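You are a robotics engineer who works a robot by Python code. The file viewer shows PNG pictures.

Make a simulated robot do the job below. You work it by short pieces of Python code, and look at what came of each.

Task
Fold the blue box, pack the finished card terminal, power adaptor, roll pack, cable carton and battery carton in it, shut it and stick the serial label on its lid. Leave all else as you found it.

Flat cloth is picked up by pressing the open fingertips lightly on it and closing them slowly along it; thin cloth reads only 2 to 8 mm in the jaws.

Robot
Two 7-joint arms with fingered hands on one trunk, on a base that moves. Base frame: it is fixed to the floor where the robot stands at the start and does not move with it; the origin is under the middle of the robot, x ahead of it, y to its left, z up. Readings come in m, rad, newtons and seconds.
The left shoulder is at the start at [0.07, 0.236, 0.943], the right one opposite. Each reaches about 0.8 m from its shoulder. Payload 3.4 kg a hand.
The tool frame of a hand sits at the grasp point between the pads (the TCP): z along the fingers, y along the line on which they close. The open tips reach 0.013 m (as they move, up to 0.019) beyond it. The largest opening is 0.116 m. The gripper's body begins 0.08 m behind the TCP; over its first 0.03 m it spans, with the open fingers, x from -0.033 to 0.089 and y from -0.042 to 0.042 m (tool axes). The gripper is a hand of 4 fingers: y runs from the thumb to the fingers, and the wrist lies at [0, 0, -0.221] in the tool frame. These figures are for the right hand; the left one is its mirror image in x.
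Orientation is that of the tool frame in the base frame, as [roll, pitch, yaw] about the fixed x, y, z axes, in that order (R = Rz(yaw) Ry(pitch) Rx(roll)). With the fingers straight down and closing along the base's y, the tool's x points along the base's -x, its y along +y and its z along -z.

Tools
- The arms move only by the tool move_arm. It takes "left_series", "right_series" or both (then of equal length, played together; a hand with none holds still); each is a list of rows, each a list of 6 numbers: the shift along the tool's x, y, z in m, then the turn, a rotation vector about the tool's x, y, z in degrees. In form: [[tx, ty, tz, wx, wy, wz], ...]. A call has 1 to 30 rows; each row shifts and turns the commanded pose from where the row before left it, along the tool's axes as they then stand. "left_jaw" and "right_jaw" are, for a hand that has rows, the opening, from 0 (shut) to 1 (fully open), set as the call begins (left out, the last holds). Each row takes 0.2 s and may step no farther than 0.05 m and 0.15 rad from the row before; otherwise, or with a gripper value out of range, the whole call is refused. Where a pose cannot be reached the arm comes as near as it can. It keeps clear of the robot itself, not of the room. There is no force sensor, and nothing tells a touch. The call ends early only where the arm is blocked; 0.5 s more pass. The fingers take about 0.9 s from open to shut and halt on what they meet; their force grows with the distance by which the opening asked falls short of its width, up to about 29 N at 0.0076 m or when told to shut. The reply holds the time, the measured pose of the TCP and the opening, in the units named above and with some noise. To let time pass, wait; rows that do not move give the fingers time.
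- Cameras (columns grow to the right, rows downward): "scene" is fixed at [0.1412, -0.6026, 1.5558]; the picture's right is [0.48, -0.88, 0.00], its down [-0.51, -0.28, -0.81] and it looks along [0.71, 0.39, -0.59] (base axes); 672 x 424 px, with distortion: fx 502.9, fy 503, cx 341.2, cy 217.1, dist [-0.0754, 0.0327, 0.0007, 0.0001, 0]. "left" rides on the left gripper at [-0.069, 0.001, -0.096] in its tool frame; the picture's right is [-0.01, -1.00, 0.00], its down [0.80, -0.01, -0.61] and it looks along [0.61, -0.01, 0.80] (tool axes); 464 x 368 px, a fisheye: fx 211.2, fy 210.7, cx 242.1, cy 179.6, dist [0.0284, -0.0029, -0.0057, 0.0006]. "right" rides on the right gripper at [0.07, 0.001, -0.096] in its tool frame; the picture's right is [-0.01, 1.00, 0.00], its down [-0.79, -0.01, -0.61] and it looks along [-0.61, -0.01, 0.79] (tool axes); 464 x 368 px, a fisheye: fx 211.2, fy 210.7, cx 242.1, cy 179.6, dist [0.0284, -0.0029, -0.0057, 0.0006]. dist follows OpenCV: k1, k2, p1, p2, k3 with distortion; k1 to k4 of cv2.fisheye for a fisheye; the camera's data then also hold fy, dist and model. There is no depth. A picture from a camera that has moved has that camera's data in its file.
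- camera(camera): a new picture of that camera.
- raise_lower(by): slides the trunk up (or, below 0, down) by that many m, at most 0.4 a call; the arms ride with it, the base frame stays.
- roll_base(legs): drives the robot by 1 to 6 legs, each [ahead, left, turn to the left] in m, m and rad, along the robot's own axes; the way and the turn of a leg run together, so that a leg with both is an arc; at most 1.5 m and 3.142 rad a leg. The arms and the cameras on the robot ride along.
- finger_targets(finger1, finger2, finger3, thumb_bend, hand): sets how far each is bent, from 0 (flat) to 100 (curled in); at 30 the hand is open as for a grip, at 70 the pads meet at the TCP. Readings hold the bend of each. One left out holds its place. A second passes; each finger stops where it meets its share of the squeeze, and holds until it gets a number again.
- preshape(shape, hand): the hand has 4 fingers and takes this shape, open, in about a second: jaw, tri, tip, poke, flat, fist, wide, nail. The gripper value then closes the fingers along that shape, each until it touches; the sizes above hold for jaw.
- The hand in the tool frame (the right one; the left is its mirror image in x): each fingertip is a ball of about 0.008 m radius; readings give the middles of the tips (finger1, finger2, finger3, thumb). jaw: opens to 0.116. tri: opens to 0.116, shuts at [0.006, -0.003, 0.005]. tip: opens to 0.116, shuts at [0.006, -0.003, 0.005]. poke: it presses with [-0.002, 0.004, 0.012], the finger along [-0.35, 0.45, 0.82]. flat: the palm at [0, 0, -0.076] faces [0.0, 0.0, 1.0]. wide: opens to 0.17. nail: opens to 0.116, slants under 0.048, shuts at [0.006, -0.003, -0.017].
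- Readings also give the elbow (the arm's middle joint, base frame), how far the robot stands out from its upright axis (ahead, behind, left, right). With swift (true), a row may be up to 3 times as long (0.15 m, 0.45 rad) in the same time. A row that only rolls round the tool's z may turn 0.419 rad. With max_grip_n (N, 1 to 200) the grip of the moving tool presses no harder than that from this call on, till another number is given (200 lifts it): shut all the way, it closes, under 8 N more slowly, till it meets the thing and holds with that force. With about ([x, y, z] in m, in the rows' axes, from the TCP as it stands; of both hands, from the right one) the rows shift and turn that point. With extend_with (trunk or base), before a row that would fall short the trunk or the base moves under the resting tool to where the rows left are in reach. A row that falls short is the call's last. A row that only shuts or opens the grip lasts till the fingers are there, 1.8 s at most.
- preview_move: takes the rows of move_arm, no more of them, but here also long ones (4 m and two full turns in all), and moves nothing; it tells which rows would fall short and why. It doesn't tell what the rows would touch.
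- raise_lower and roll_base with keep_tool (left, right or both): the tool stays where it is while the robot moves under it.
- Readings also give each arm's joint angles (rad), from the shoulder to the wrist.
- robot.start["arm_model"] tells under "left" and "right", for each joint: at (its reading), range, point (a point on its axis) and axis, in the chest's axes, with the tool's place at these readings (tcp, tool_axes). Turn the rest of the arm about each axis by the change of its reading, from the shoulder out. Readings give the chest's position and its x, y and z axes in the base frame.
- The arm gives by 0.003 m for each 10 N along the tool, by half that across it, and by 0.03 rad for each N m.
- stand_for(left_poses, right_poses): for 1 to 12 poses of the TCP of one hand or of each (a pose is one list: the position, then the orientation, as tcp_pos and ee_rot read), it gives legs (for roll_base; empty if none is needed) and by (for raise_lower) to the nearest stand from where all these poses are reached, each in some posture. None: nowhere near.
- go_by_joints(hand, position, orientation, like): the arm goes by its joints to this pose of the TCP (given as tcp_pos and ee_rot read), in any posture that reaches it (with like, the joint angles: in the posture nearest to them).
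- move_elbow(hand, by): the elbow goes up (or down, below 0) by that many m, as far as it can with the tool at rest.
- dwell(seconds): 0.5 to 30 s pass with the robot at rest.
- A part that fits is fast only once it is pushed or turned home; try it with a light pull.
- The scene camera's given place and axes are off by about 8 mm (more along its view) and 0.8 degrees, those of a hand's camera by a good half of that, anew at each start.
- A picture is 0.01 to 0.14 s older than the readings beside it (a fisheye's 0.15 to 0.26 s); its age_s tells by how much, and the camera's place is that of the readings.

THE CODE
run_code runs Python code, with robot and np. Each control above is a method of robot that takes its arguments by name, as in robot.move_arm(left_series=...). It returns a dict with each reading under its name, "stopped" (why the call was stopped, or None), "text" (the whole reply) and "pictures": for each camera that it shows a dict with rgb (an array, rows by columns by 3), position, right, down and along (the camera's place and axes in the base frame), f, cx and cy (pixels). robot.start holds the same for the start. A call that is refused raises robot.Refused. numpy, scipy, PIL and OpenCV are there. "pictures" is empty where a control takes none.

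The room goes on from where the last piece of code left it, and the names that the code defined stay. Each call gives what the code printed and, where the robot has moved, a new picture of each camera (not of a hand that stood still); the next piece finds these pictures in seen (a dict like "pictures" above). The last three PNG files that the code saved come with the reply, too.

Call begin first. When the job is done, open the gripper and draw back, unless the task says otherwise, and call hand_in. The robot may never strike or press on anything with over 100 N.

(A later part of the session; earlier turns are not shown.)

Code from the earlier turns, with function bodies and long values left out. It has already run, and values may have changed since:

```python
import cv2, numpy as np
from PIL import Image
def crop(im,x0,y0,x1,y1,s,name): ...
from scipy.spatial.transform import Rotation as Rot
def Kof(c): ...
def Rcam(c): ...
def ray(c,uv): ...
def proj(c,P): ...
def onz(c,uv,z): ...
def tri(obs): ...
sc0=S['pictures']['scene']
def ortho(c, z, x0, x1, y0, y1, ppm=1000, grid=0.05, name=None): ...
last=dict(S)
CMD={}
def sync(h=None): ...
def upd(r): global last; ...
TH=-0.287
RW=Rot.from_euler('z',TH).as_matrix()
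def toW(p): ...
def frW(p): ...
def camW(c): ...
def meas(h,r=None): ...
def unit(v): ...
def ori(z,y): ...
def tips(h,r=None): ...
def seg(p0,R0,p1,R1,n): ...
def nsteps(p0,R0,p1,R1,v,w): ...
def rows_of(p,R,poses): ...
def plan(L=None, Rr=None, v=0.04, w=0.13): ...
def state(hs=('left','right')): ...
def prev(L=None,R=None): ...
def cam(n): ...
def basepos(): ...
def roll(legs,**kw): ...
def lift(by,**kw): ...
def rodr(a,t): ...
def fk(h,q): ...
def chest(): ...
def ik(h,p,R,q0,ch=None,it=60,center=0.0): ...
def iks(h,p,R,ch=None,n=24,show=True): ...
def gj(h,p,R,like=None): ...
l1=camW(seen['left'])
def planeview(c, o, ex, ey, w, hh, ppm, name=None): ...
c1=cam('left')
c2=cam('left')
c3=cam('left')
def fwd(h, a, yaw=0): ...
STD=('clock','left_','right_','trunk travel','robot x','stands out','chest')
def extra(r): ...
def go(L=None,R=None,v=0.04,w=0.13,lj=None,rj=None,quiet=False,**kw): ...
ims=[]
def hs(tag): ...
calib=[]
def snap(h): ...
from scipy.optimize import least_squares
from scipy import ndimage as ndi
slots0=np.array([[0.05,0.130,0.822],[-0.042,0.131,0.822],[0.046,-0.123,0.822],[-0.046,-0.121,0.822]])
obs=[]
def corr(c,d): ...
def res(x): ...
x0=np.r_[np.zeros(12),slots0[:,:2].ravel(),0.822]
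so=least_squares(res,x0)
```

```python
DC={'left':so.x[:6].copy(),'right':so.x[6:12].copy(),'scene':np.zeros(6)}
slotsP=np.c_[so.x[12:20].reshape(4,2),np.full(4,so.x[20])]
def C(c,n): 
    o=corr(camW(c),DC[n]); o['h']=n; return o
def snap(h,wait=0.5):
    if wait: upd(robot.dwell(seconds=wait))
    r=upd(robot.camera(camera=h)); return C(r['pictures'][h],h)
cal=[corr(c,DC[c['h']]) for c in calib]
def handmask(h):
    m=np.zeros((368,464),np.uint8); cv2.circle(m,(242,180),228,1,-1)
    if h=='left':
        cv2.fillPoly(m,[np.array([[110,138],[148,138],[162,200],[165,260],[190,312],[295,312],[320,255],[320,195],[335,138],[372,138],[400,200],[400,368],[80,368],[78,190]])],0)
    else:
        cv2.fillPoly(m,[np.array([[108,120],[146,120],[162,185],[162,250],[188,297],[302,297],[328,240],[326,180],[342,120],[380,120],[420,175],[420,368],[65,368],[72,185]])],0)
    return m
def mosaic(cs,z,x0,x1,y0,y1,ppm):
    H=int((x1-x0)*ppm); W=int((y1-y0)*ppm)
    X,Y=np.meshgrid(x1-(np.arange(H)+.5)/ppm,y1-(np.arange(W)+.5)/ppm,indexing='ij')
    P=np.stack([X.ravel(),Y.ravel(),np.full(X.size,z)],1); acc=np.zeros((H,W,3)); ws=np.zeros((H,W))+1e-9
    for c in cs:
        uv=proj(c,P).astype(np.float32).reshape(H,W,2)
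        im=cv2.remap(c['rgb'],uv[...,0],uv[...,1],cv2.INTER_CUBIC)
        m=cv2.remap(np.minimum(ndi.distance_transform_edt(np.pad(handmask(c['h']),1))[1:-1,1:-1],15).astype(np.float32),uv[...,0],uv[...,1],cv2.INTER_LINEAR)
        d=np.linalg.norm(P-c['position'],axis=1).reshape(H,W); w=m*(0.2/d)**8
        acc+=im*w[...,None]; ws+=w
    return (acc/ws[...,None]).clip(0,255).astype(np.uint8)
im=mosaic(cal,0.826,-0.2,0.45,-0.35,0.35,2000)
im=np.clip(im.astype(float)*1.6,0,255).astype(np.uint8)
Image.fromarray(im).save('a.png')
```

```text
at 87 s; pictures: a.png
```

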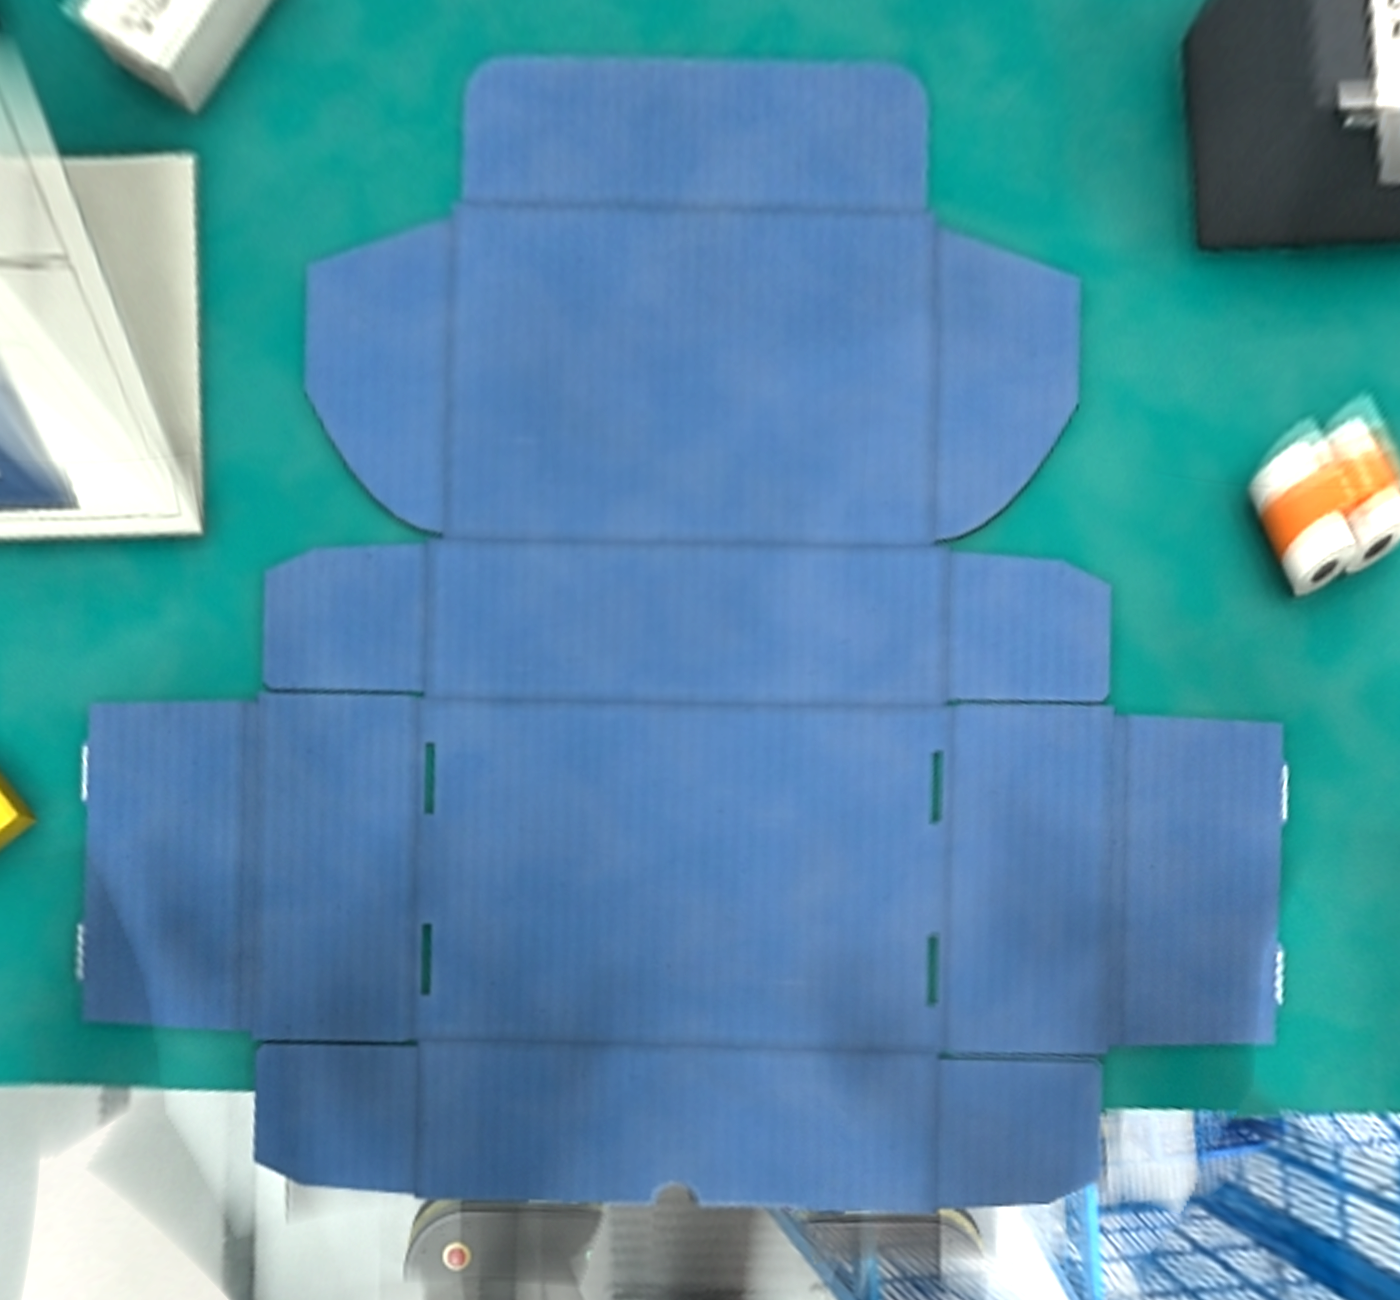

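```python
mp=lambda u,v,z=0.826: [0.45-v/2000,0.35-u/2000,z]
pr=[((265,478),(416,1041)),((515,690),(941,1052)),((707,547),(948,705)),((453,368),(424,696)),((317,284),(91,704)),((152,368),(85,1020)),((906,696),(1282,724)),((731,860),(1275,1043)),((531,329),(445,537)),((779,484),(934,544)),((683,251),(453,205)),((912,382),(938,213)),((968,441),(1080,279)),((413,397),(430,778)),((315,453),(426,959)),((659,575),(937,787)),((558,650),(932,969)),((284,632),(674,1184))]
UV=np.array([[a[0]/3+160-.5,a[1]/3+120-.5] for a,b in pr]); PP=np.array([mp(*b) for a,b in pr])
scw=camW(sc0)
f=lambda d: np.r_[(proj(corr(scw,d),PP)-UV).ravel()/0.6,d/np.array([0.008,0.008,0.012,0.012,0.012,0.012])]
s2=least_squares(f,np.zeros(6)); print(s2.x,np.sqrt(np.mean(s2.fun[:-6]**2))*0.6); DC['scene']=s2.x
raw=[]
def unW(c):
    d=dict(c); d['position']=frW(c['position'])
    for k in ('right','down','along'): d[k]=RW@np.array(c[k])
    return d
calraw=[unW(c) for c in cal]; signraw=[unW(corr(c,DC['left'])) for c in (l1,c1,c2,c3)]
O=frW([0.0131,0.0093,0]); TH=TH-0.019; RW=Rot.from_euler('z',TH).as_matrix(); sync()
cal=[camW(c) for c in calraw]; SC0=C(sc0,'scene')
im=mosaic(cal,0.826,-0.2,0.45,-0.35,0.35,2000); MOS=im
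im=np.clip(im.astype(float)*1.6,0,255).astype(np.uint8)
im2=ortho(SC0,0.826,-0.2,0.45,-0.35,0.35,2000,0)
Image.fromarray(((im.astype(float)+np.clip(im2*1.6,0,255))/2).astype(np.uint8)).save('a.png'); print(O,TH,basepos())
```

```text
[ 0.0184 -0.0032  0.0169  0.0049 -0.0131  0.0053] 0.7539320458835129
[ 0.7902 -0.1968  0.    ] -0.306 (array([-0.595 , -0.0194]), 0.02100000000000002)
at 87 s; pictures: a.png
```

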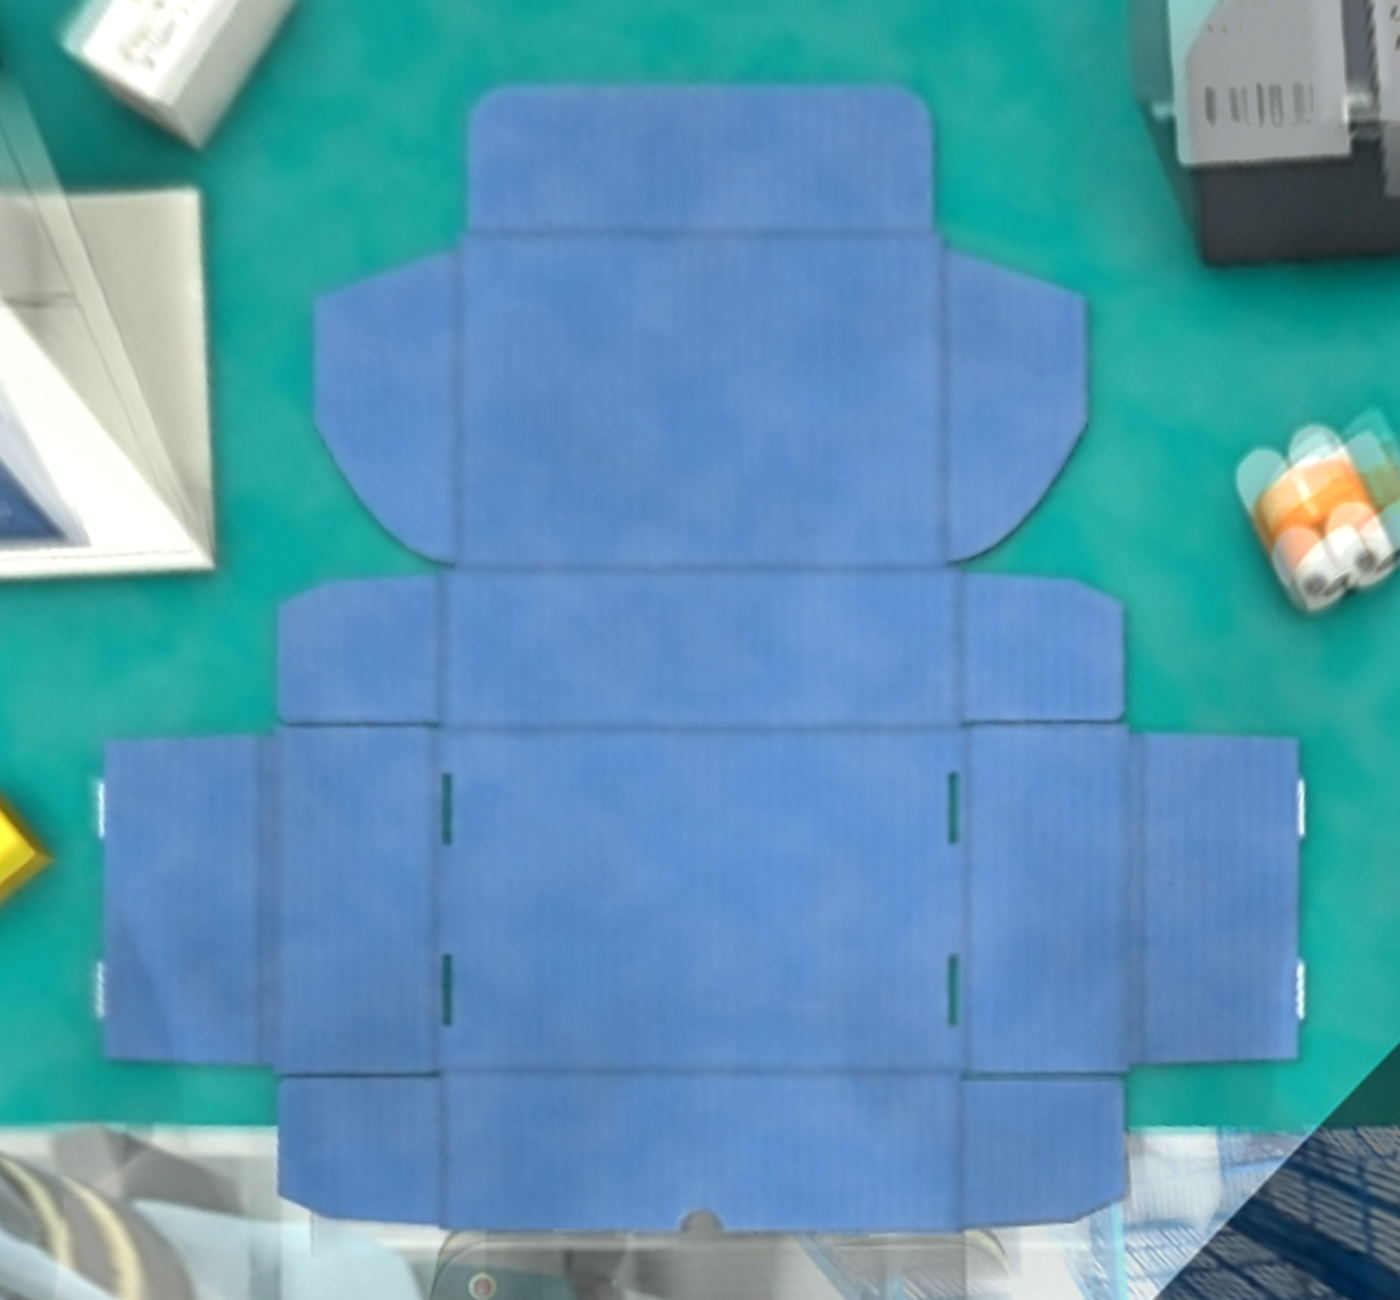

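```python
def extra(r): return [l for l in r['text'].split('\n') if not l.startswith(STD) and 'joints allow a turn' not in l]
DN=lambda yaw: Rot.from_euler('z',yaw,degrees=True).as_matrix()@ori([0,0,-1],[1,0,0])   # y axis at that yaw
go(R=(np.array([0.0,-0.14,1.08]),DN(0)))
Rl=ori([0,-1,-0.15],[1,0,0])
go(L=[(np.array([0.0,0.15,1.1]),fwd('left',25,-60)),(np.array([0.0,0.02,1.1]),Rl)])
ims=[]
def prof(tag):
    c=snap('left'); p,R=meas('right')
    im=np.ascontiguousarray(planeview(c,p+R@[0.019,-0.11,-0.16],R[:,1],R[:,2],0.22,0.2,2200))
    for t in last['right_fingertips']: cv2.circle(im,(int((t[1]+0.11)*2200),int((t[2]+0.16)*2200)),18,(255,255,0),1)
    cv2.putText(im,tag,(5,20),0,0.7,(255,255,0),2); ims.append(im); print(tag,last['right_bend'],last['right_fingertips'])
prof('jaw')
for j in (0.4,0.0):
    go(R=(None,None),rj=j,quiet=True); prof('jaw %.1f'%j)
upd(robot.preshape(shape='nail',hand='right'))
for j in (0.35,0.0):
    go(R=(None,None),rj=j,quiet=True); prof('nail %.1f'%j)
for sh in ('wide','flat','poke'):
    upd(robot.preshape(shape=sh,hand='right')); upd(robot.dwell(seconds=1)); prof(sh)
upd(robot.preshape(shape='jaw',hand='right'))
upd(robot.finger_targets(finger1=30,finger2=30,finger3=100,thumb_bend=100,hand='right')); upd(robot.dwell(seconds=1.5)); prof('30/100')
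upd(robot.preshape(shape='jaw',hand='right'))
Image.fromarray(np.vstack([np.hstack(ims[i:i+3]) for i in (0,3,6)])).save('a.png')
```

```text
right p [ 0.0007 -0.1402  1.0815] err mm [ 0.7 -0.2  1.5] deg [-0.1  0.   0.1] gap 0.1159 q [ 1.22  0.25 -0.93  1.03  0.97 -1.83  0.61] elb [-0.26 -0.29  1.24]
left p [0.0013 0.0241 1.1027] err mm [1.3 4.1 2.7] deg [-0.4 -0.   0.2] gap 0.1159 q [ 0.89  0.21 -0.47  0.74  1.92 -1.44 -0.02] elb [-0.31  0.27  1.17]
jaw [30.0, 30.0, 30.0, 29.0] [[0.0185, 0.0669, 0.005], [-0.0188, 0.0654, 0.0051], [-0.0191, -0.0662, 0.0052], [0.0176, -0.0666, 0.0052]]
jaw 0.4 [54.0, 54.0, 54.0, 53.0] [[0.0191, 0.0314, 0.0035], [-0.0196, 0.0306, 0.0046], [-0.0193, -0.0314, 0.004], [0.018, -0.0308, 0.0038]]
jaw 0.0 [70.0, 70.0, 71.0, 70.0] [[0.0188, 0.0067, 0.0053], [-0.0185, 0.0072, 0.0056], [-0.0185, -0.0054, 0.0047], [0.0183, -0.0063, 0.0048]]
nail 0.3 [60.0, 60.0, 60.0, 48.0] [[0.0196, 0.0255, -0.0159], [-0.0192, 0.0267, -0.0163], [-0.0191, -0.0263, -0.0149], [0.0188, -0.0261, -0.0158]]
nail 0.0 [76.0, 78.0, 77.0, 57.0] [[0.0196, 0.0062, -0.0187], [-0.0198, 0.0046, -0.0197], [-0.0191, -0.0043, -0.0186], [0.0181, -0.003, -0.0197]]
wide [0.0, 0.0, 0.0, 0.0] [[0.0186, 0.0945, -0.0133], [-0.0189, 0.0936, -0.0141], [-0.0193, -0.0946, -0.0132], [0.0177, -0.0951, -0.0141]]
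flat [51.0, 64.0, 64.0, 0.0] [[0.0191, 0.0306, 0.0151], [-0.0184, 0.0111, 0.0139], [-0.0189, -0.01, 0.0131], [0.0183, 0.0211, 0.0018]]
poke [73.0, 73.0, 73.0, 25.0] [[0.0194, 0.0121, -0.021], [-0.019, 0.013, -0.0216], [-0.0191, -0.0118, -0.0206], [0.0006, 0.0, 0.0062]]
30/100 [29.0, 30.0, 94.0, 100.0] [[0.0183, 0.0659, 0.0058], [-0.0187, 0.0662, 0.0052], [-0.0186, 0.0213, -0.0286], [0.0185, 0.0248, -0.0219]]
at 118 s; pictures: scene, right, left, a.png
```

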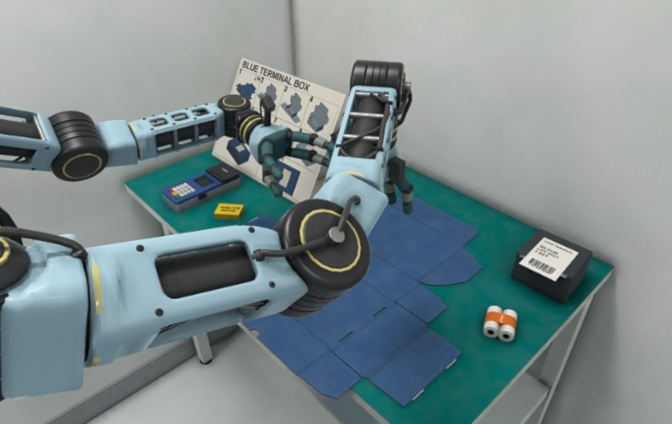

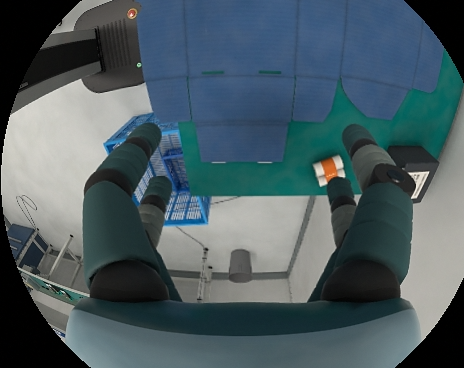

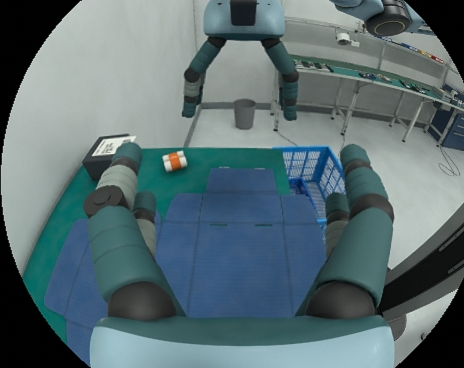

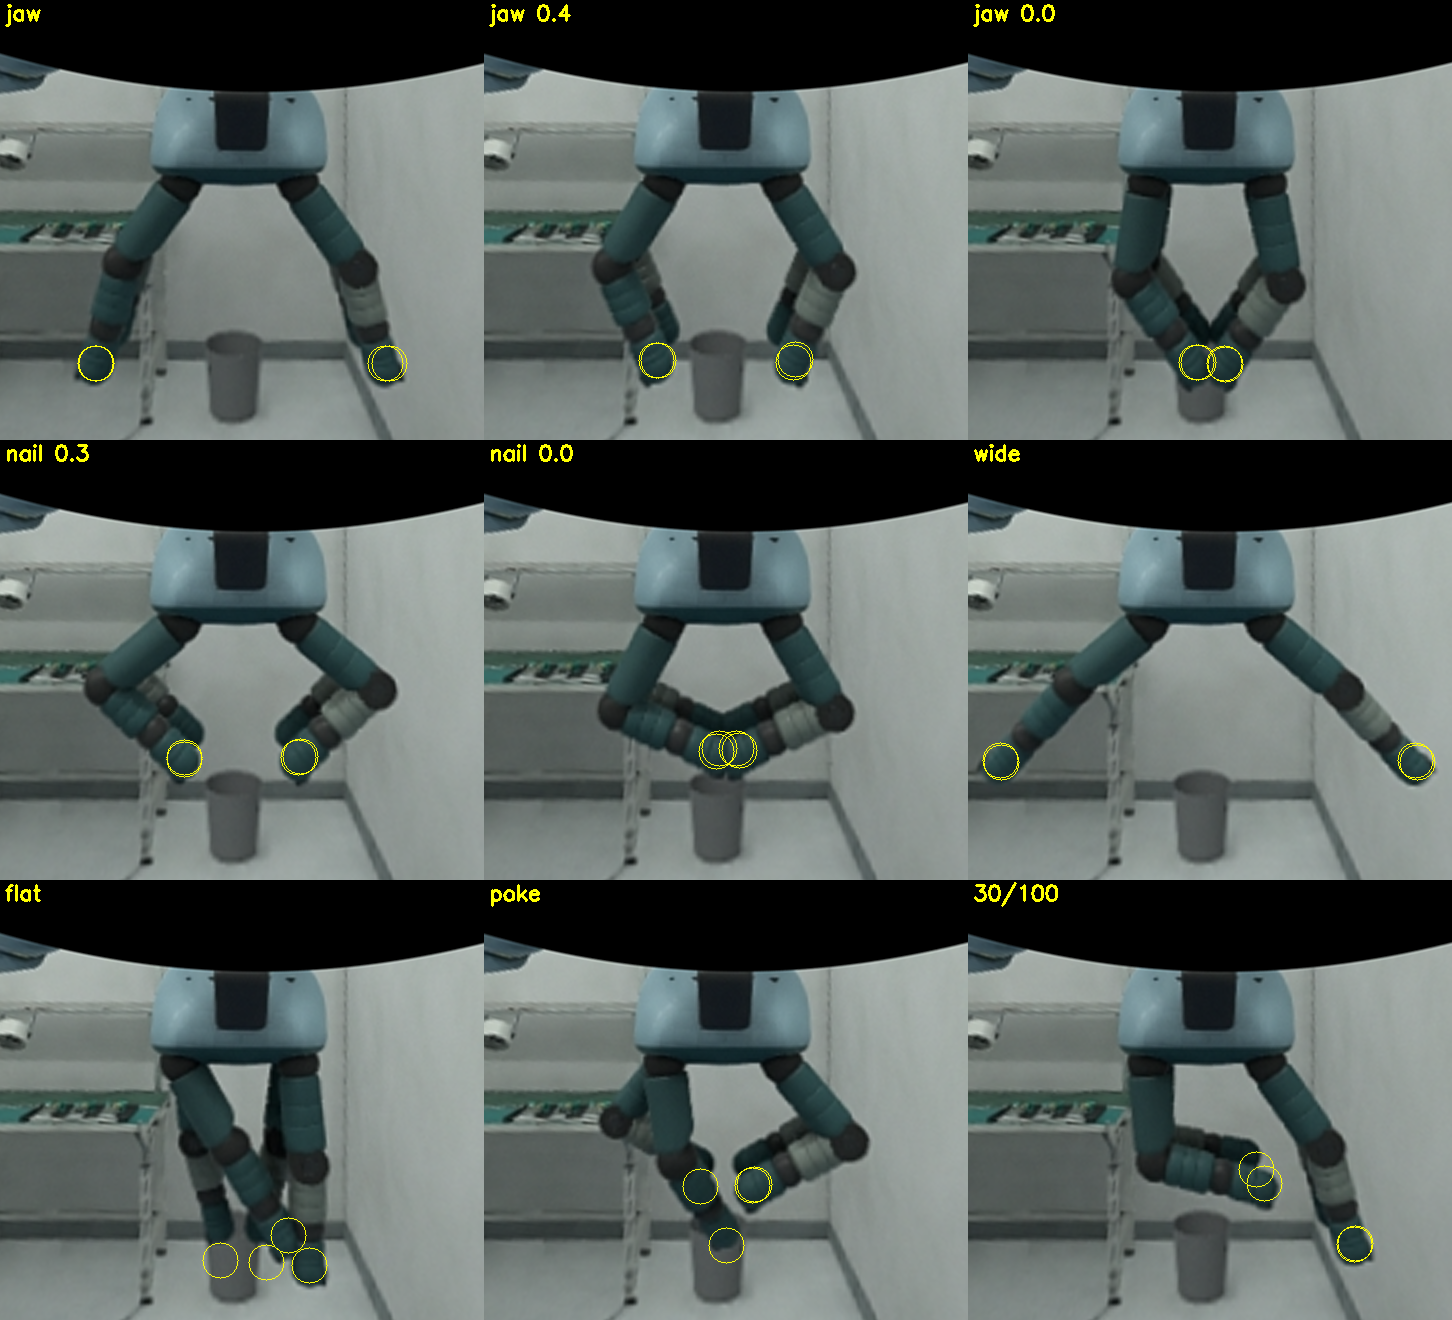

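```python
go(L=[(np.array([0.0,0.15,1.08]),fwd('left',35,-50)),(np.array([0.03,0.09,0.92]),ori([0.1,-0.3,-1],[0,1,0]))],lj=0.0)
go(R=[(np.array([-0.12,-0.16,1.03]),fwd('right',60,45)),(np.array([-0.2,-0.08,0.95]),fwd('right',30,15))],rj=0.5)
Rh=ori([0,-0.3,-1],[0,1,0])
go(L=(np.array([0.03,0.08,0.852]),Rh))
for z in np.arange(0.848,0.835,-0.002):
    go(L=(np.array([0.03,0.08,z]),None),quiet=True)
    print(round(z,4),meas('left')[0],tips('left')[:,2],np.array(last['left_fingertips'])[:,2],last['left_bend'])
    if meas('left')[0][2]-z>0.003: break
```

```text
left p [0.0326 0.0919 0.922 ] err mm [2.6 1.9 2. ] deg [-0.1 -0.1  0.2] gap 0.0067 q [ 1.05  0.08 -0.83  0.52  1.   -1.25  1.78] elb [-0.28  0.22  1.2 ]
right p [-0.2001 -0.0817  0.9523] err mm [-0.1 -1.7  2.3] deg [0.2 0.  0.3] gap 0.0585 q [-0.4   0.41 -0.69  2.19 -0.65 -0.78  2.4 ] elb [-0.6  -0.35  1.07]
MSG ['left hand out of reach, approached as far as the arm can: row 1 (row 1: the arm is stretched; short by 0.023 m and 0.035 rad)']
left p [0.0301 0.0896 0.9113] err mm [0. 0. 0.] deg [0. 0. 0.] gap 0.0002 q [ 1.19 -0.09 -0.82  0.09  1.07 -1.14  1.59] elb [-0.27  0.17  1.24]
Traceback (most recent call last):
  File "code21", line 5, in <module>
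    go(L=(np.array([0.03,0.08,0.852]),Rh))
    ~~^^^^^^^^^^^^^^^^^^^^^^^^^^^^^^^^^^^^
  File "code14", line 17, in go
    if not ok: raise RuntimeError('move fell short')
               ^^^^^^^^^^^^^^^^^^^^^^^^^^^^^^^^^^^^^
RuntimeError: move fell short
at 127 s; pictures: scene, right, left
```

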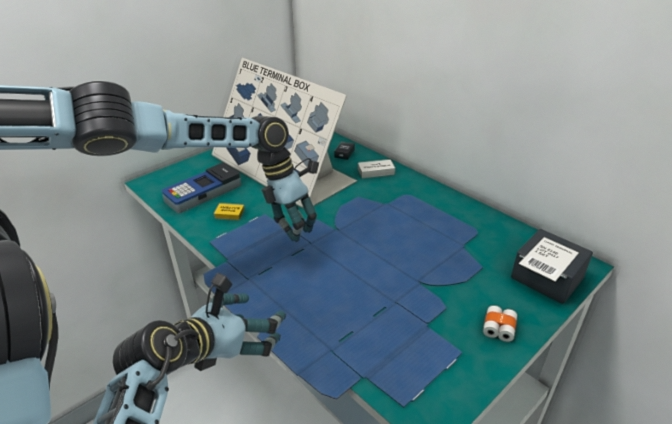

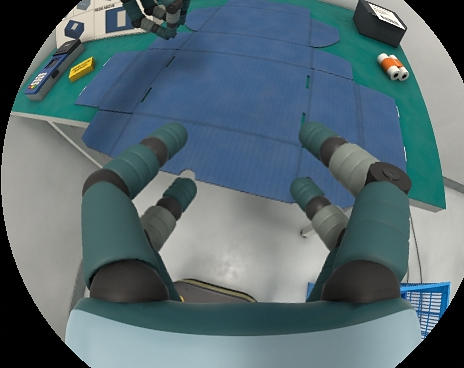

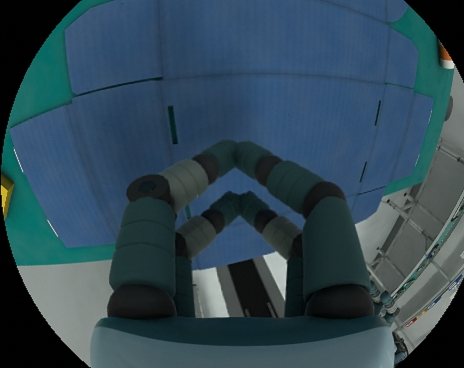

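```python
lift(-0.12,keep_tool='both'); roll([[0.055,0.018,-0.021]],keep_tool='both'); state()
go(L=(np.array([0.03,0.08,0.852]),Rh))
for z in np.arange(0.848,0.833,-0.002):
    go(L=(np.array([0.03,0.08,z]),None),quiet=True)
    print(round(z,4),meas('left')[0],tips('left')[:,2],np.array(last['left_fingertips'])[:,2],last['left_bend'])
    if meas('left')[0][2]-z>0.003: break
```

```text
chest [-0.5925 -0.0218  1.3158]
base (array([-0.5951, -0.0217]), 0.02899999999999997)
left p [0.0326 0.0904 0.9109] err mm [0. 0. 0.] deg [0. 0. 0.] gap 0.0002 q [ 1.22 -0.12 -0.82  0.03  1.08 -1.14  1.57] elb [-0.27  0.17  1.24]
right p [-0.1987 -0.0805  0.9506] err mm [0. 0. 0.] deg [0. 0. 0.] gap 0.0585 q [-0.39  0.42 -0.69  2.21 -0.64 -0.8   2.39] elb [-0.59 -0.35  1.07]
MSG ['left hand out of reach, approached as far as the arm can: row 1 (row 1: the arm is stretched; short by 0.026 m and 0.035 rad)']
left p [0.032 0.089 0.908] err mm [0. 0. 0.] deg [0. 0. 0.] gap 0.0002 q [ 1.18 -0.06 -0.99  0.17  1.22 -1.16  1.64] elb [-0.27  0.18  1.22]
Traceback (most recent call last):
  File "code22", line 3, in <module>
    go(L=(np.array([0.03,0.08,0.852]),Rh))
    ~~^^^^^^^^^^^^^^^^^^^^^^^^^^^^^^^^^^^^
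  File "code14", line 17, in go
    if not ok: raise RuntimeError('move fell short')
               ^^^^^^^^^^^^^^^^^^^^^^^^^^^^^^^^^^^^^
RuntimeError: move fell short
at 130 s; pictures: scene, left
```

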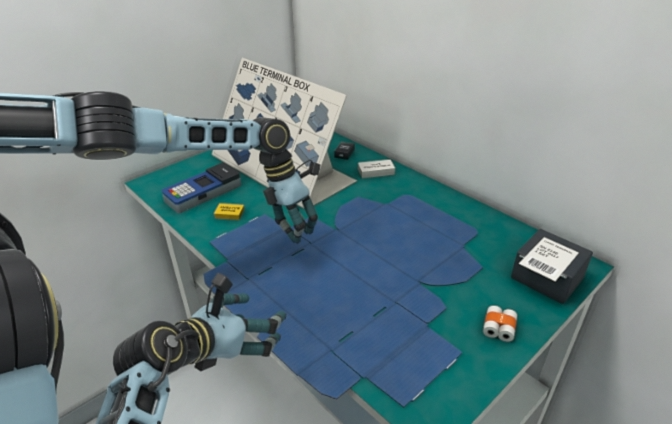

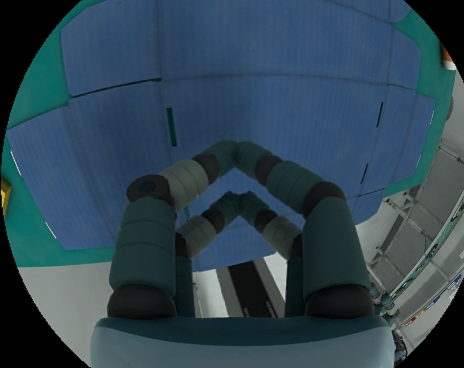

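```python
go(L=(np.array([-0.05,0.12,1.05]),None),R=(np.array([-0.2,-0.12,1.05]),None))
lift(-0.11); roll([[0.055,0.02,-0.025]]); state()
prev(L=(np.array([0.03,0.08,0.84]),Rh))
prev(R=(np.array([-0.15,-0.03,0.79]),fwd('right',15)))
```

```text
MSG ['right hand out of reach, approached as far as the arm can: row 5 (row 5: joint 4 at its end (1 is at the shoulder); short by 0.02 m and 0.0 rad)']
left p [-0.0518  0.1203  1.0486] err mm [0. 0. 0.] deg [0. 0. 0.] gap 0.0002 q [ 0.98  0.56 -0.87  1.5   1.21 -1.6   2.25] elb [-0.32  0.35  1.19]
right p [-0.1994 -0.1121  1.0333] err mm [0. 0. 0.] deg [0. 0. 0.] gap 0.0585 q [-0.38  0.55 -0.61  2.52 -0.42 -1.01  2.26] elb [-0.58 -0.39  1.08]
Traceback (most recent call last):
  File "code23", line 2, in <module>
    go(L=(np.array([-0.05,0.12,1.05]),None),R=(np.array([-0.2,-0.12,1.05]),None))
    ~~^^^^^^^^^^^^^^^^^^^^^^^^^^^^^^^^^^^^^^^^^^^^^^^^^^^^^^^^^^^^^^^^^^^^^^^^^^^
  File "code14", line 17, in go
    if not ok: raise RuntimeError('move fell short')
               ^^^^^^^^^^^^^^^^^^^^^^^^^^^^^^^^^^^^^
RuntimeError: move fell short
at 132 s; pictures: scene, right, left
```

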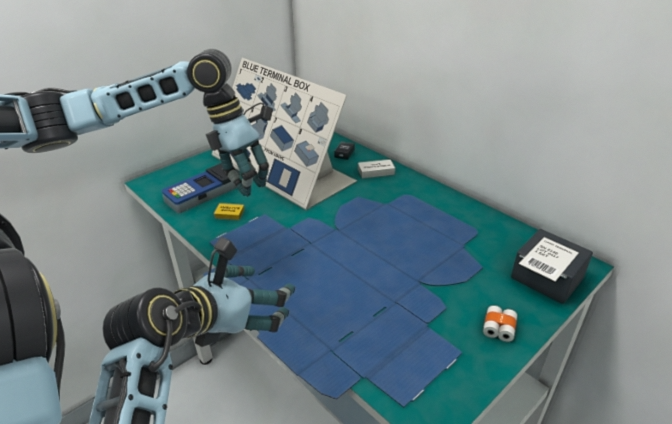

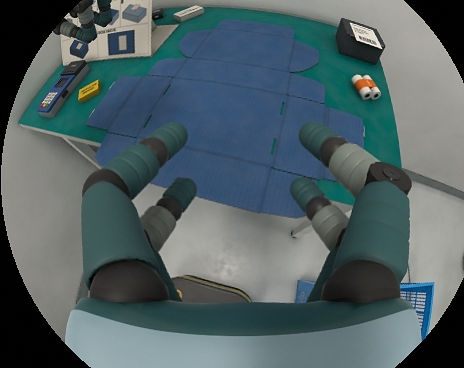

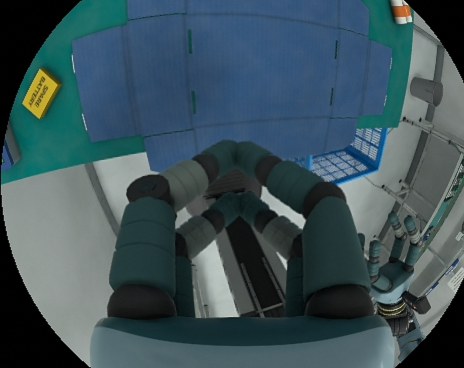

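```python
def chk(L=None,R=None):
    P=plan(L,R,0.04,0.13); n=len(next(iter(P.values())))
    if n>30:
        k=int(np.ceil(n/30)); P={h:P[h][::-1][::k][::-1] for h in P}
    r=robot.preview_move(**{h+'_series':rows_of(*CMD[h],P[h]) for h in P})
    bad=[l for l in r['text'].split('\n') if 'short' in l and 'would fall short' in l]
    return bad
_go=go
def go(L=None,R=None,check=True,**kw):
    if check:
        b=chk(L,R)
        if b: raise RuntimeError('preview: '+' | '.join(b))
    return _go(L,R,**kw)
def dist(h,p,R):
    c,Cc=chest(); sh=c+Cc@[0.068,0.236 if h=='left' else -0.236,0]
    return np.linalg.norm(np.array(p)-0.221*R[:,2]-sh)
go(R=(np.array([-0.15,-0.12,1.0]),fwd('right',35,15)))
lift(-0.085); roll([[0.045,0.02,-0.025]]); state()
print(dist('left',[0.03,0.08,0.84],Rh),dist('right',[-0.15,-0.03,0.79],fwd('right',15)))
prev(L=(np.array([0.03,0.08,0.84]),Rh))
```

```text
right p [-0.1504 -0.1199  0.9977] err mm [-0.4  0.1 -2.3] deg [ 0.1 -0.2  0.2] gap 0.0585 q [-0.19  0.52 -0.57  2.33 -0.2  -1.03  2.19] elb [-0.54 -0.38  1.07]
chest [-0.5938 -0.0214  1.2272]
base (array([-0.5488,  0.0008]), 0.0)
left p [-0.0066  0.1278  0.9635] err mm [0. 0. 0.] deg [0. 0. 0.] gap 0.0002 q [ 0.99  0.57 -0.9   1.5   1.23 -1.58  2.26] elb [-0.27  0.36  1.11]
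right p [-0.1083 -0.1093  0.9144] err mm [0. 0. 0.] deg [0. 0. 0.] gap 0.0585 q [-0.19  0.52 -0.57  2.33 -0.2  -1.03  2.2 ] elb [-0.5  -0.36  0.98]
0.5473357488297416 0.4493580056336831
every row is in reach
left fingertips at the last pose, as now bent (base frame): [[0.865, -0.131, 0.835], [0.828, -0.121, 0.835], [0.826, -0.129, 0.838], [0.863, -0.139, 0.838]]
at 138 s; pictures: scene, right, left
```

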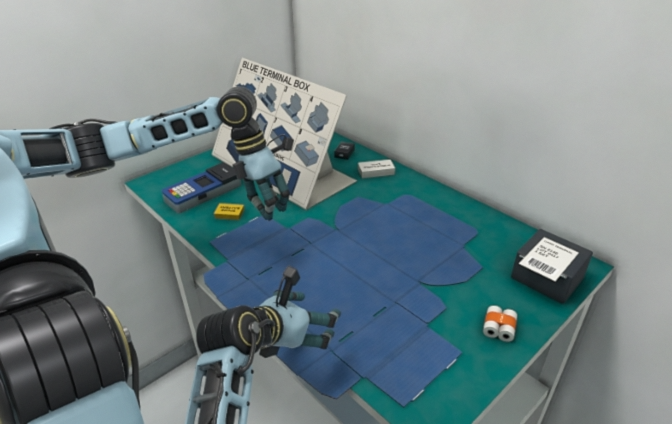

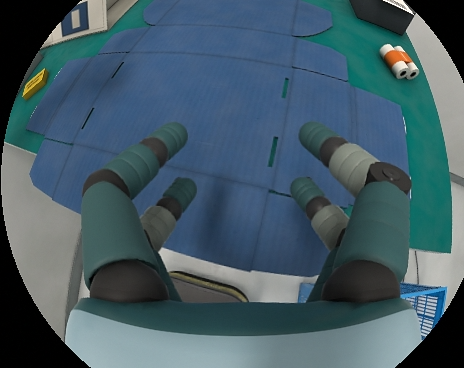

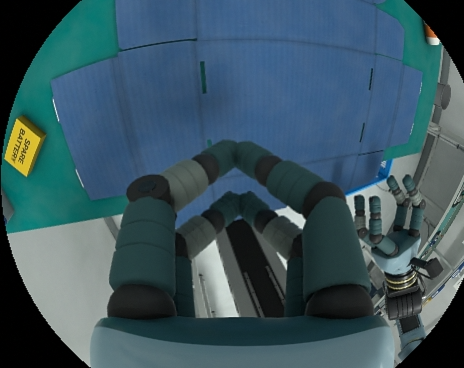

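```python
ZB=0.825
def T(R=np.eye(3),t=(0,0,0)):
    M=np.eye(4); M[:3,:3]=R; M[:3,3]=t; return M
def hinge(p,ax,deg):
    R=rodr(np.array(ax,float),np.radians(deg)); p=np.array(p,float); return T(R,p-R@p)
B=dict(x=0,y=0,yaw=0,z=0,pitch=0,roll=0,F=0,K=0,FL=0,FR=0,KL=0,KR=0,SL=0,SR=0,IL=0,IR=0,lid=0,tuck=0,DL=0,DR=0)
def boxT(b):
    M={}
    M['base']=T(Rot.from_euler('xyz',[b['roll'],b['pitch'],b['yaw']],degrees=True).as_matrix(),(b['x'],b['y'],ZB+b['z']))
    M['F']=M['base']@hinge([-.0855,0,0],[0,1,0],b['F']); M['K']=M['base']@hinge([.0855,0,0],[0,-1,0],b['K'])
    M['lid']=M['K']@hinge([.165,0,0],[0,-1,0],b['lid']); M['tuck']=M['lid']@hinge([.3325,0,0],[0,-1,0],b['tuck'])
    for n,s in (('L',1),('R',-1)):
        M['F'+n]=M['F']@hinge([0,.1305*s,0],[s,0,0],b['F'+n]); M['K'+n]=M['K']@hinge([0,.1305*s,0],[s,0,0],b['K'+n])
        M['S'+n]=M['base']@hinge([0,.133*s,0],[s,0,0],b['S'+n]); M['G'+n]=M['S'+n]@hinge([0,.2125*s,0],[s,0,0],b['I'+n]/2)
        M['I'+n]=M['G'+n]@hinge([0,.2205*s,0],[s,0,0],b['I'+n]/2); M['D'+n]=M['lid']@hinge([0,.121*s,0],[s,0,0],b['D'+n])
    return M
rect=lambda x0,x1,y0,y1:[(x0,y0),(x0,y1),(x1,y1),(x1,y0)]
PAN={'base':rect(-.0855,.0855,-.133,.133),'F':rect(-.1645,-.0855,-.1305,.1305),'K':rect(.0855,.165,-.1305,.1305),'lid':rect(.165,.3325,-.121,.121),'tuck':[(.3325,-.116),(.3325,.116),(.395,.116),(.407,.103),(.407,-.103),(.395,-.116)]}
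for n,s in (('L',1),('R',-1)):
    e=[(.089,.1305),(.089,.211),(.147,.211),(.160,.187),(.162,.1305)]
    PAN['F'+n]=[(-x,y*s) for x,y in e]; PAN['K'+n]=[(x,y*s) for x,y in e]
    PAN['S'+n]=rect(-.087,.087,.133*s,.2125*s); PAN['G'+n]=rect(-.083,.083,.2125*s,.2205*s); PAN['I'+n]=[(-.082,.2205*s),(.082,.2205*s),(.08,.298*s),(-.08,.298*s)]
    PAN['D'+n]=[(x,y*s) for x,y in [(.167,.121),(.175,.143),(.195,.165),(.239,.193),(.301,.193),(.324,.121)]]
def bp(panel,x,y,z=0,b=None): return (boxT(b or B)[panel]@[x,y,z,1])[:3]
def overlay(c,b=None,s=2,box=None,only=None,gain=1.3):
    b=b or B; M=boxT(b); im=np.ascontiguousarray(np.clip(cv2.resize(c['rgb'],None,fx=s,fy=s,interpolation=cv2.INTER_CUBIC)*gain,0,255).astype(np.uint8))
    for k,pl in PAN.items():
        if only is not None and k not in only: continue
        P=np.array([(M[k]@[x,y,0,1])[:3] for x,y in pl])
        for i in range(len(P)):
            Q=np.linspace(P[i],P[(i+1)%len(P)],10); uv=(proj(c,Q)+.5)*s-.5
            if np.abs(uv).max()<5000: cv2.polylines(im,[(uv*16).astype(np.int32)],False,(255,220,0),1,cv2.LINE_AA,4)
    if box: im=im[int(box[1]*s):int(box[3]*s),int(box[0]*s):int(box[2]*s)]
    return im
def save(im,n='a.png'): Image.fromarray(im).save(n)
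go(L=(np.array([0.03,0.08,0.852]),Rh))
for z in np.arange(0.848,0.831,-0.002):
    go(L=(np.array([0.03,0.08,z]),None),quiet=True)
    print(round(z,4),meas('left')[0],tips('left')[:,2],np.array(last['left_fingertips'])[:,2],last['left_bend'])
    if meas('left')[0][2]-z>0.003: break
save(np.hstack([overlay(snap('left')),overlay(snap('right'))]))
```

```text
left p [0.0327 0.0788 0.8511] err mm [ 2.7 -1.2 -0.9] deg [ 0.2  0.1 -0. ] gap 0.0002 q [ 1.    0.23 -0.98  0.91  1.13 -1.39  2.06] elb [-0.24  0.27  1.09]
0.848 [0.0342 0.0797 0.848 ] [0.8419 0.8423 0.8454 0.8459] [0.0042 0.0043 0.0037 0.0028] [70.0, 71.0, 72.0, 71.0]
0.846 [0.0328 0.0783 0.8466] [0.8404 0.841  0.844  0.8445] [0.0042 0.0043 0.0037 0.0028] [70.0, 71.0, 72.0, 71.0]
0.844 [0.0328 0.0805 0.8459] [0.8398 0.8402 0.8433 0.8438] [0.0042 0.0043 0.0037 0.0028] [70.0, 71.0, 72.0, 71.0]
0.842 [0.0331 0.0791 0.8422] [0.836  0.8366 0.8396 0.8401] [0.0042 0.0043 0.0037 0.0028] [70.0, 71.0, 72.0, 71.0]
0.84 [0.0335 0.0786 0.8403] [0.8341 0.8347 0.8377 0.8382] [0.0042 0.0043 0.0037 0.0028] [70.0, 71.0, 72.0, 71.0]
0.838 [0.0327 0.0801 0.8386] [0.8324 0.833  0.836  0.8365] [0.0042 0.0043 0.0037 0.0028] [70.0, 71.0, 72.0, 71.0]
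0.836 [0.0322 0.0798 0.8383] [0.8322 0.8326 0.8357 0.8362] [0.0042 0.0043 0.0037 0.0028] [71.0, 71.0, 72.0, 71.0]
0.834 [0.0317 0.0804 0.8373] [0.8313 0.8315 0.8346 0.8353] [0.0042 0.0043 0.0037 0.0028] [71.0, 71.0, 72.0, 71.0]
at 146 s; pictures: scene, left, a.png
```

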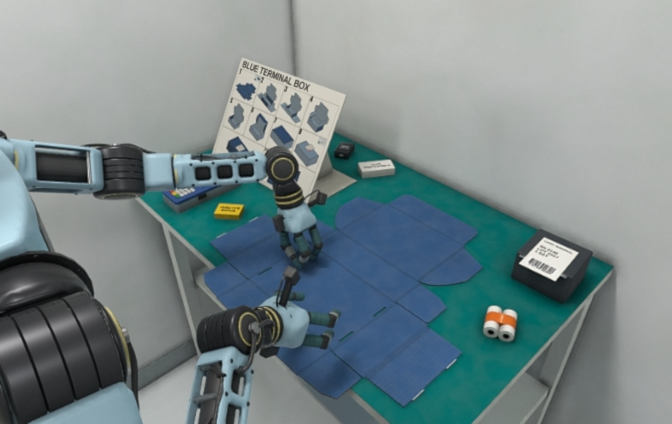

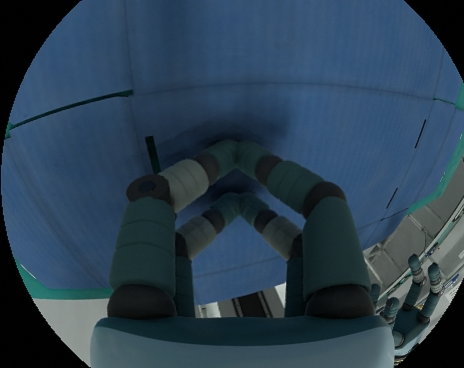

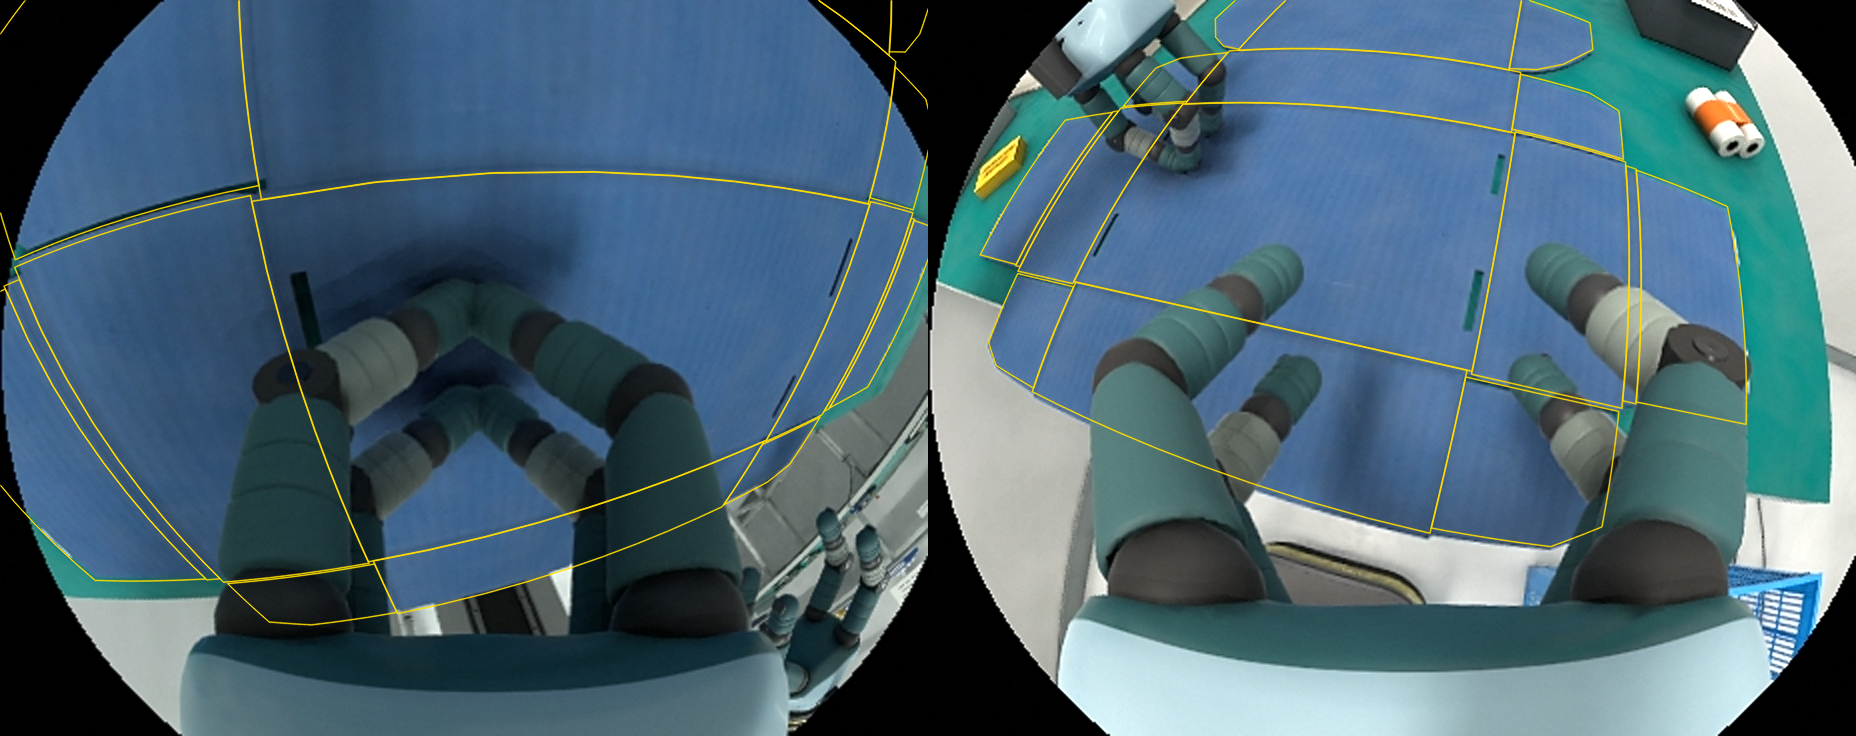

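```python
ZB=0.8235
def at(c,R,off): return (np.array(c,float)-R@np.array(off,float),R)
def fw(phi,r=0.06,y=-0.03,a=None,gap=0.0095):
    f=np.radians(phi); c=bp('base',-0.0855,y)+r*np.array([-np.cos(f),0,np.sin(f)])+gap*np.array([-np.sin(f),0,-np.cos(f)])
    if a is None: a=np.interp(phi,[0,90,140],[12,20,65])
    return at(c,fwd('right',a),[0.019,0,0.004])
R12=fwd('right',12)
go(R=[at([-0.195,-0.05,0.88],fwd('right',15),[0.019,0,0.004]),at([-0.195,-0.03,0.795],R12,[0.019,0,0.004]),at([-0.146,-0.03,0.795],R12,[0.019,0,0.004])],v=0.025)
go(R=[fw(p) for p in range(0,61,10)],v=0.012)
c1=snap('right'); s1=snap('scene',0)
go(R=[fw(p) for p in (50,40,30,20,10,0,-10)],v=0.012)
c2=snap('right'); s2=snap('scene',0)
save(np.vstack([np.hstack([overlay(c1,dict(B,F=60),only=['F','FL','FR','base']),overlay(c2,only=['F','FL','FR','base'])]),np.hstack([overlay(s1,dict(B,F=60),4,(180,210,412,420),only=['F','FL','FR','base']),overlay(s2,B,4,(180,210,412,420),only=['F','FL','FR','base'])])]))
```

```text
Traceback (most recent call last):
  File "code26", line 9, in <module>
    go(R=[at([-0.195,-0.05,0.88],fwd('right',15),[0.019,0,0.004]),at([-0.195,-0.03,0.795],R12,[0.019,0,0.004]),at([-0.146,-0.03,0.795],R12,[0.019,0,0.004])],v=0.025)
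    ~~^^^^^^^^^^^^^^^^^^^^^^^^^^^^^^^^^^^^^^^^^^^^^^^^^^^^^^^^^^^^^^^^^^^^^^^^^^^^^^^^^^^^^^^^^^^^^^^^^^^^^^^^^^^^^^^^^^^^^^^^^^^^^^^^^^^^^^^^^^^^^^^^^^^^^^^^^^^^^^^
  File "code24", line 13, in go
    if b: raise RuntimeError('preview: '+' | '.join(b))
          ^^^^^^^^^^^^^^^^^^^^^^^^^^^^^^^^^^^^^^^^^^^^^
RuntimeError: preview: right hand would fall short: row 4, 5, 6, 7 (row 4: joint 7 at its end (1 is at the shoulder); short by 0.009 m and 0.035 rad; another posture of the arm reaches the last pose; with extend_with the robot looks for a place from which the rows are in reach)
at 146 s; pictures: scene
```

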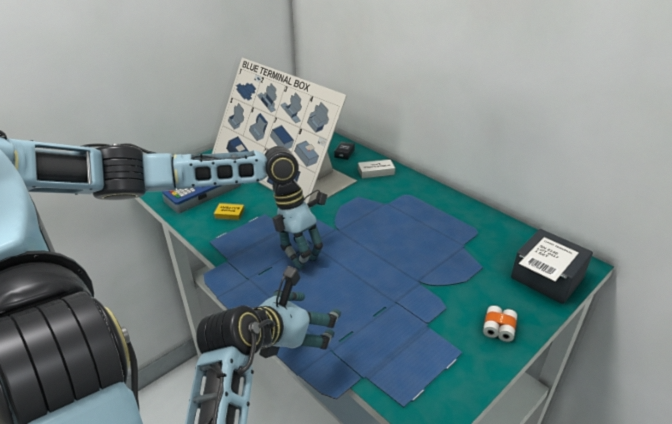

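```python
def fw(phi,r=0.06,y=-0.04,a=None,gap=0.0095,yaw=30):
    f=np.radians(phi); c=bp('base',-0.0855,y)+r*np.array([-np.cos(f),0,np.sin(f)])+gap*np.array([-np.sin(f),0,-np.cos(f)])
    if a is None: a=np.interp(phi,[0,90,140],[20,28,70])
    return at(c,fwd('right',a,yaw),[0.019,0,0.004])
R20=fwd('right',20,30); off=[0.019,0,0.004]
go(R=[at([-0.19,-0.06,0.88],R20,off),at([-0.19,-0.04,0.785],R20,off),at([-0.146,-0.04,0.785],R20,off)],v=0.025,rj=0.0)
go(R=[fw(p) for p in range(0,61,10)],v=0.012)
c1=snap('right'); s1=snap('scene',0)
go(R=[fw(p) for p in (50,40,30,20,10,0,-10,-20)],v=0.012)
c2=snap('right'); s2=snap('scene',0)
ON=['F','FL','FR','base']
save(np.vstack([np.hstack([overlay(c1,dict(B,F=60),only=ON),overlay(c2,only=ON)]),np.hstack([overlay(s1,dict(B,F=60),4,(180,210,412,420),only=ON),overlay(s2,B,4,(180,210,412,420),only=ON)])]))
```

```text
right p [-0.1535 -0.046   0.766 ] err mm [ 1.4 -0.9 -2.5] deg [ 0.  -0.1 -0.2] gap 0.0 q [-0.45  0.23 -0.46  1.72 -0.76  0.01  2.32] elb [-0.57 -0.29  0.97]
right p [-0.1345 -0.049   0.8527] err mm [-0.6 -3.1 -2.6] deg [ 0.2 -0.1 -0.1] gap 0.0 q [-0.2   0.6  -0.75  2.09 -0.42 -0.52  2.35] elb [-0.51 -0.37  0.99]
right p [-0.1463 -0.0459  0.7761] err mm [ 1.3 -0.8 -1.5] deg [ 0.1 -0.  -0. ] gap 0.0 q [-0.41  0.28 -0.51  1.75 -0.82 -0.05  2.43] elb [-0.56 -0.3   0.97]
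at 154 s; pictures: scene, right, a.png
```

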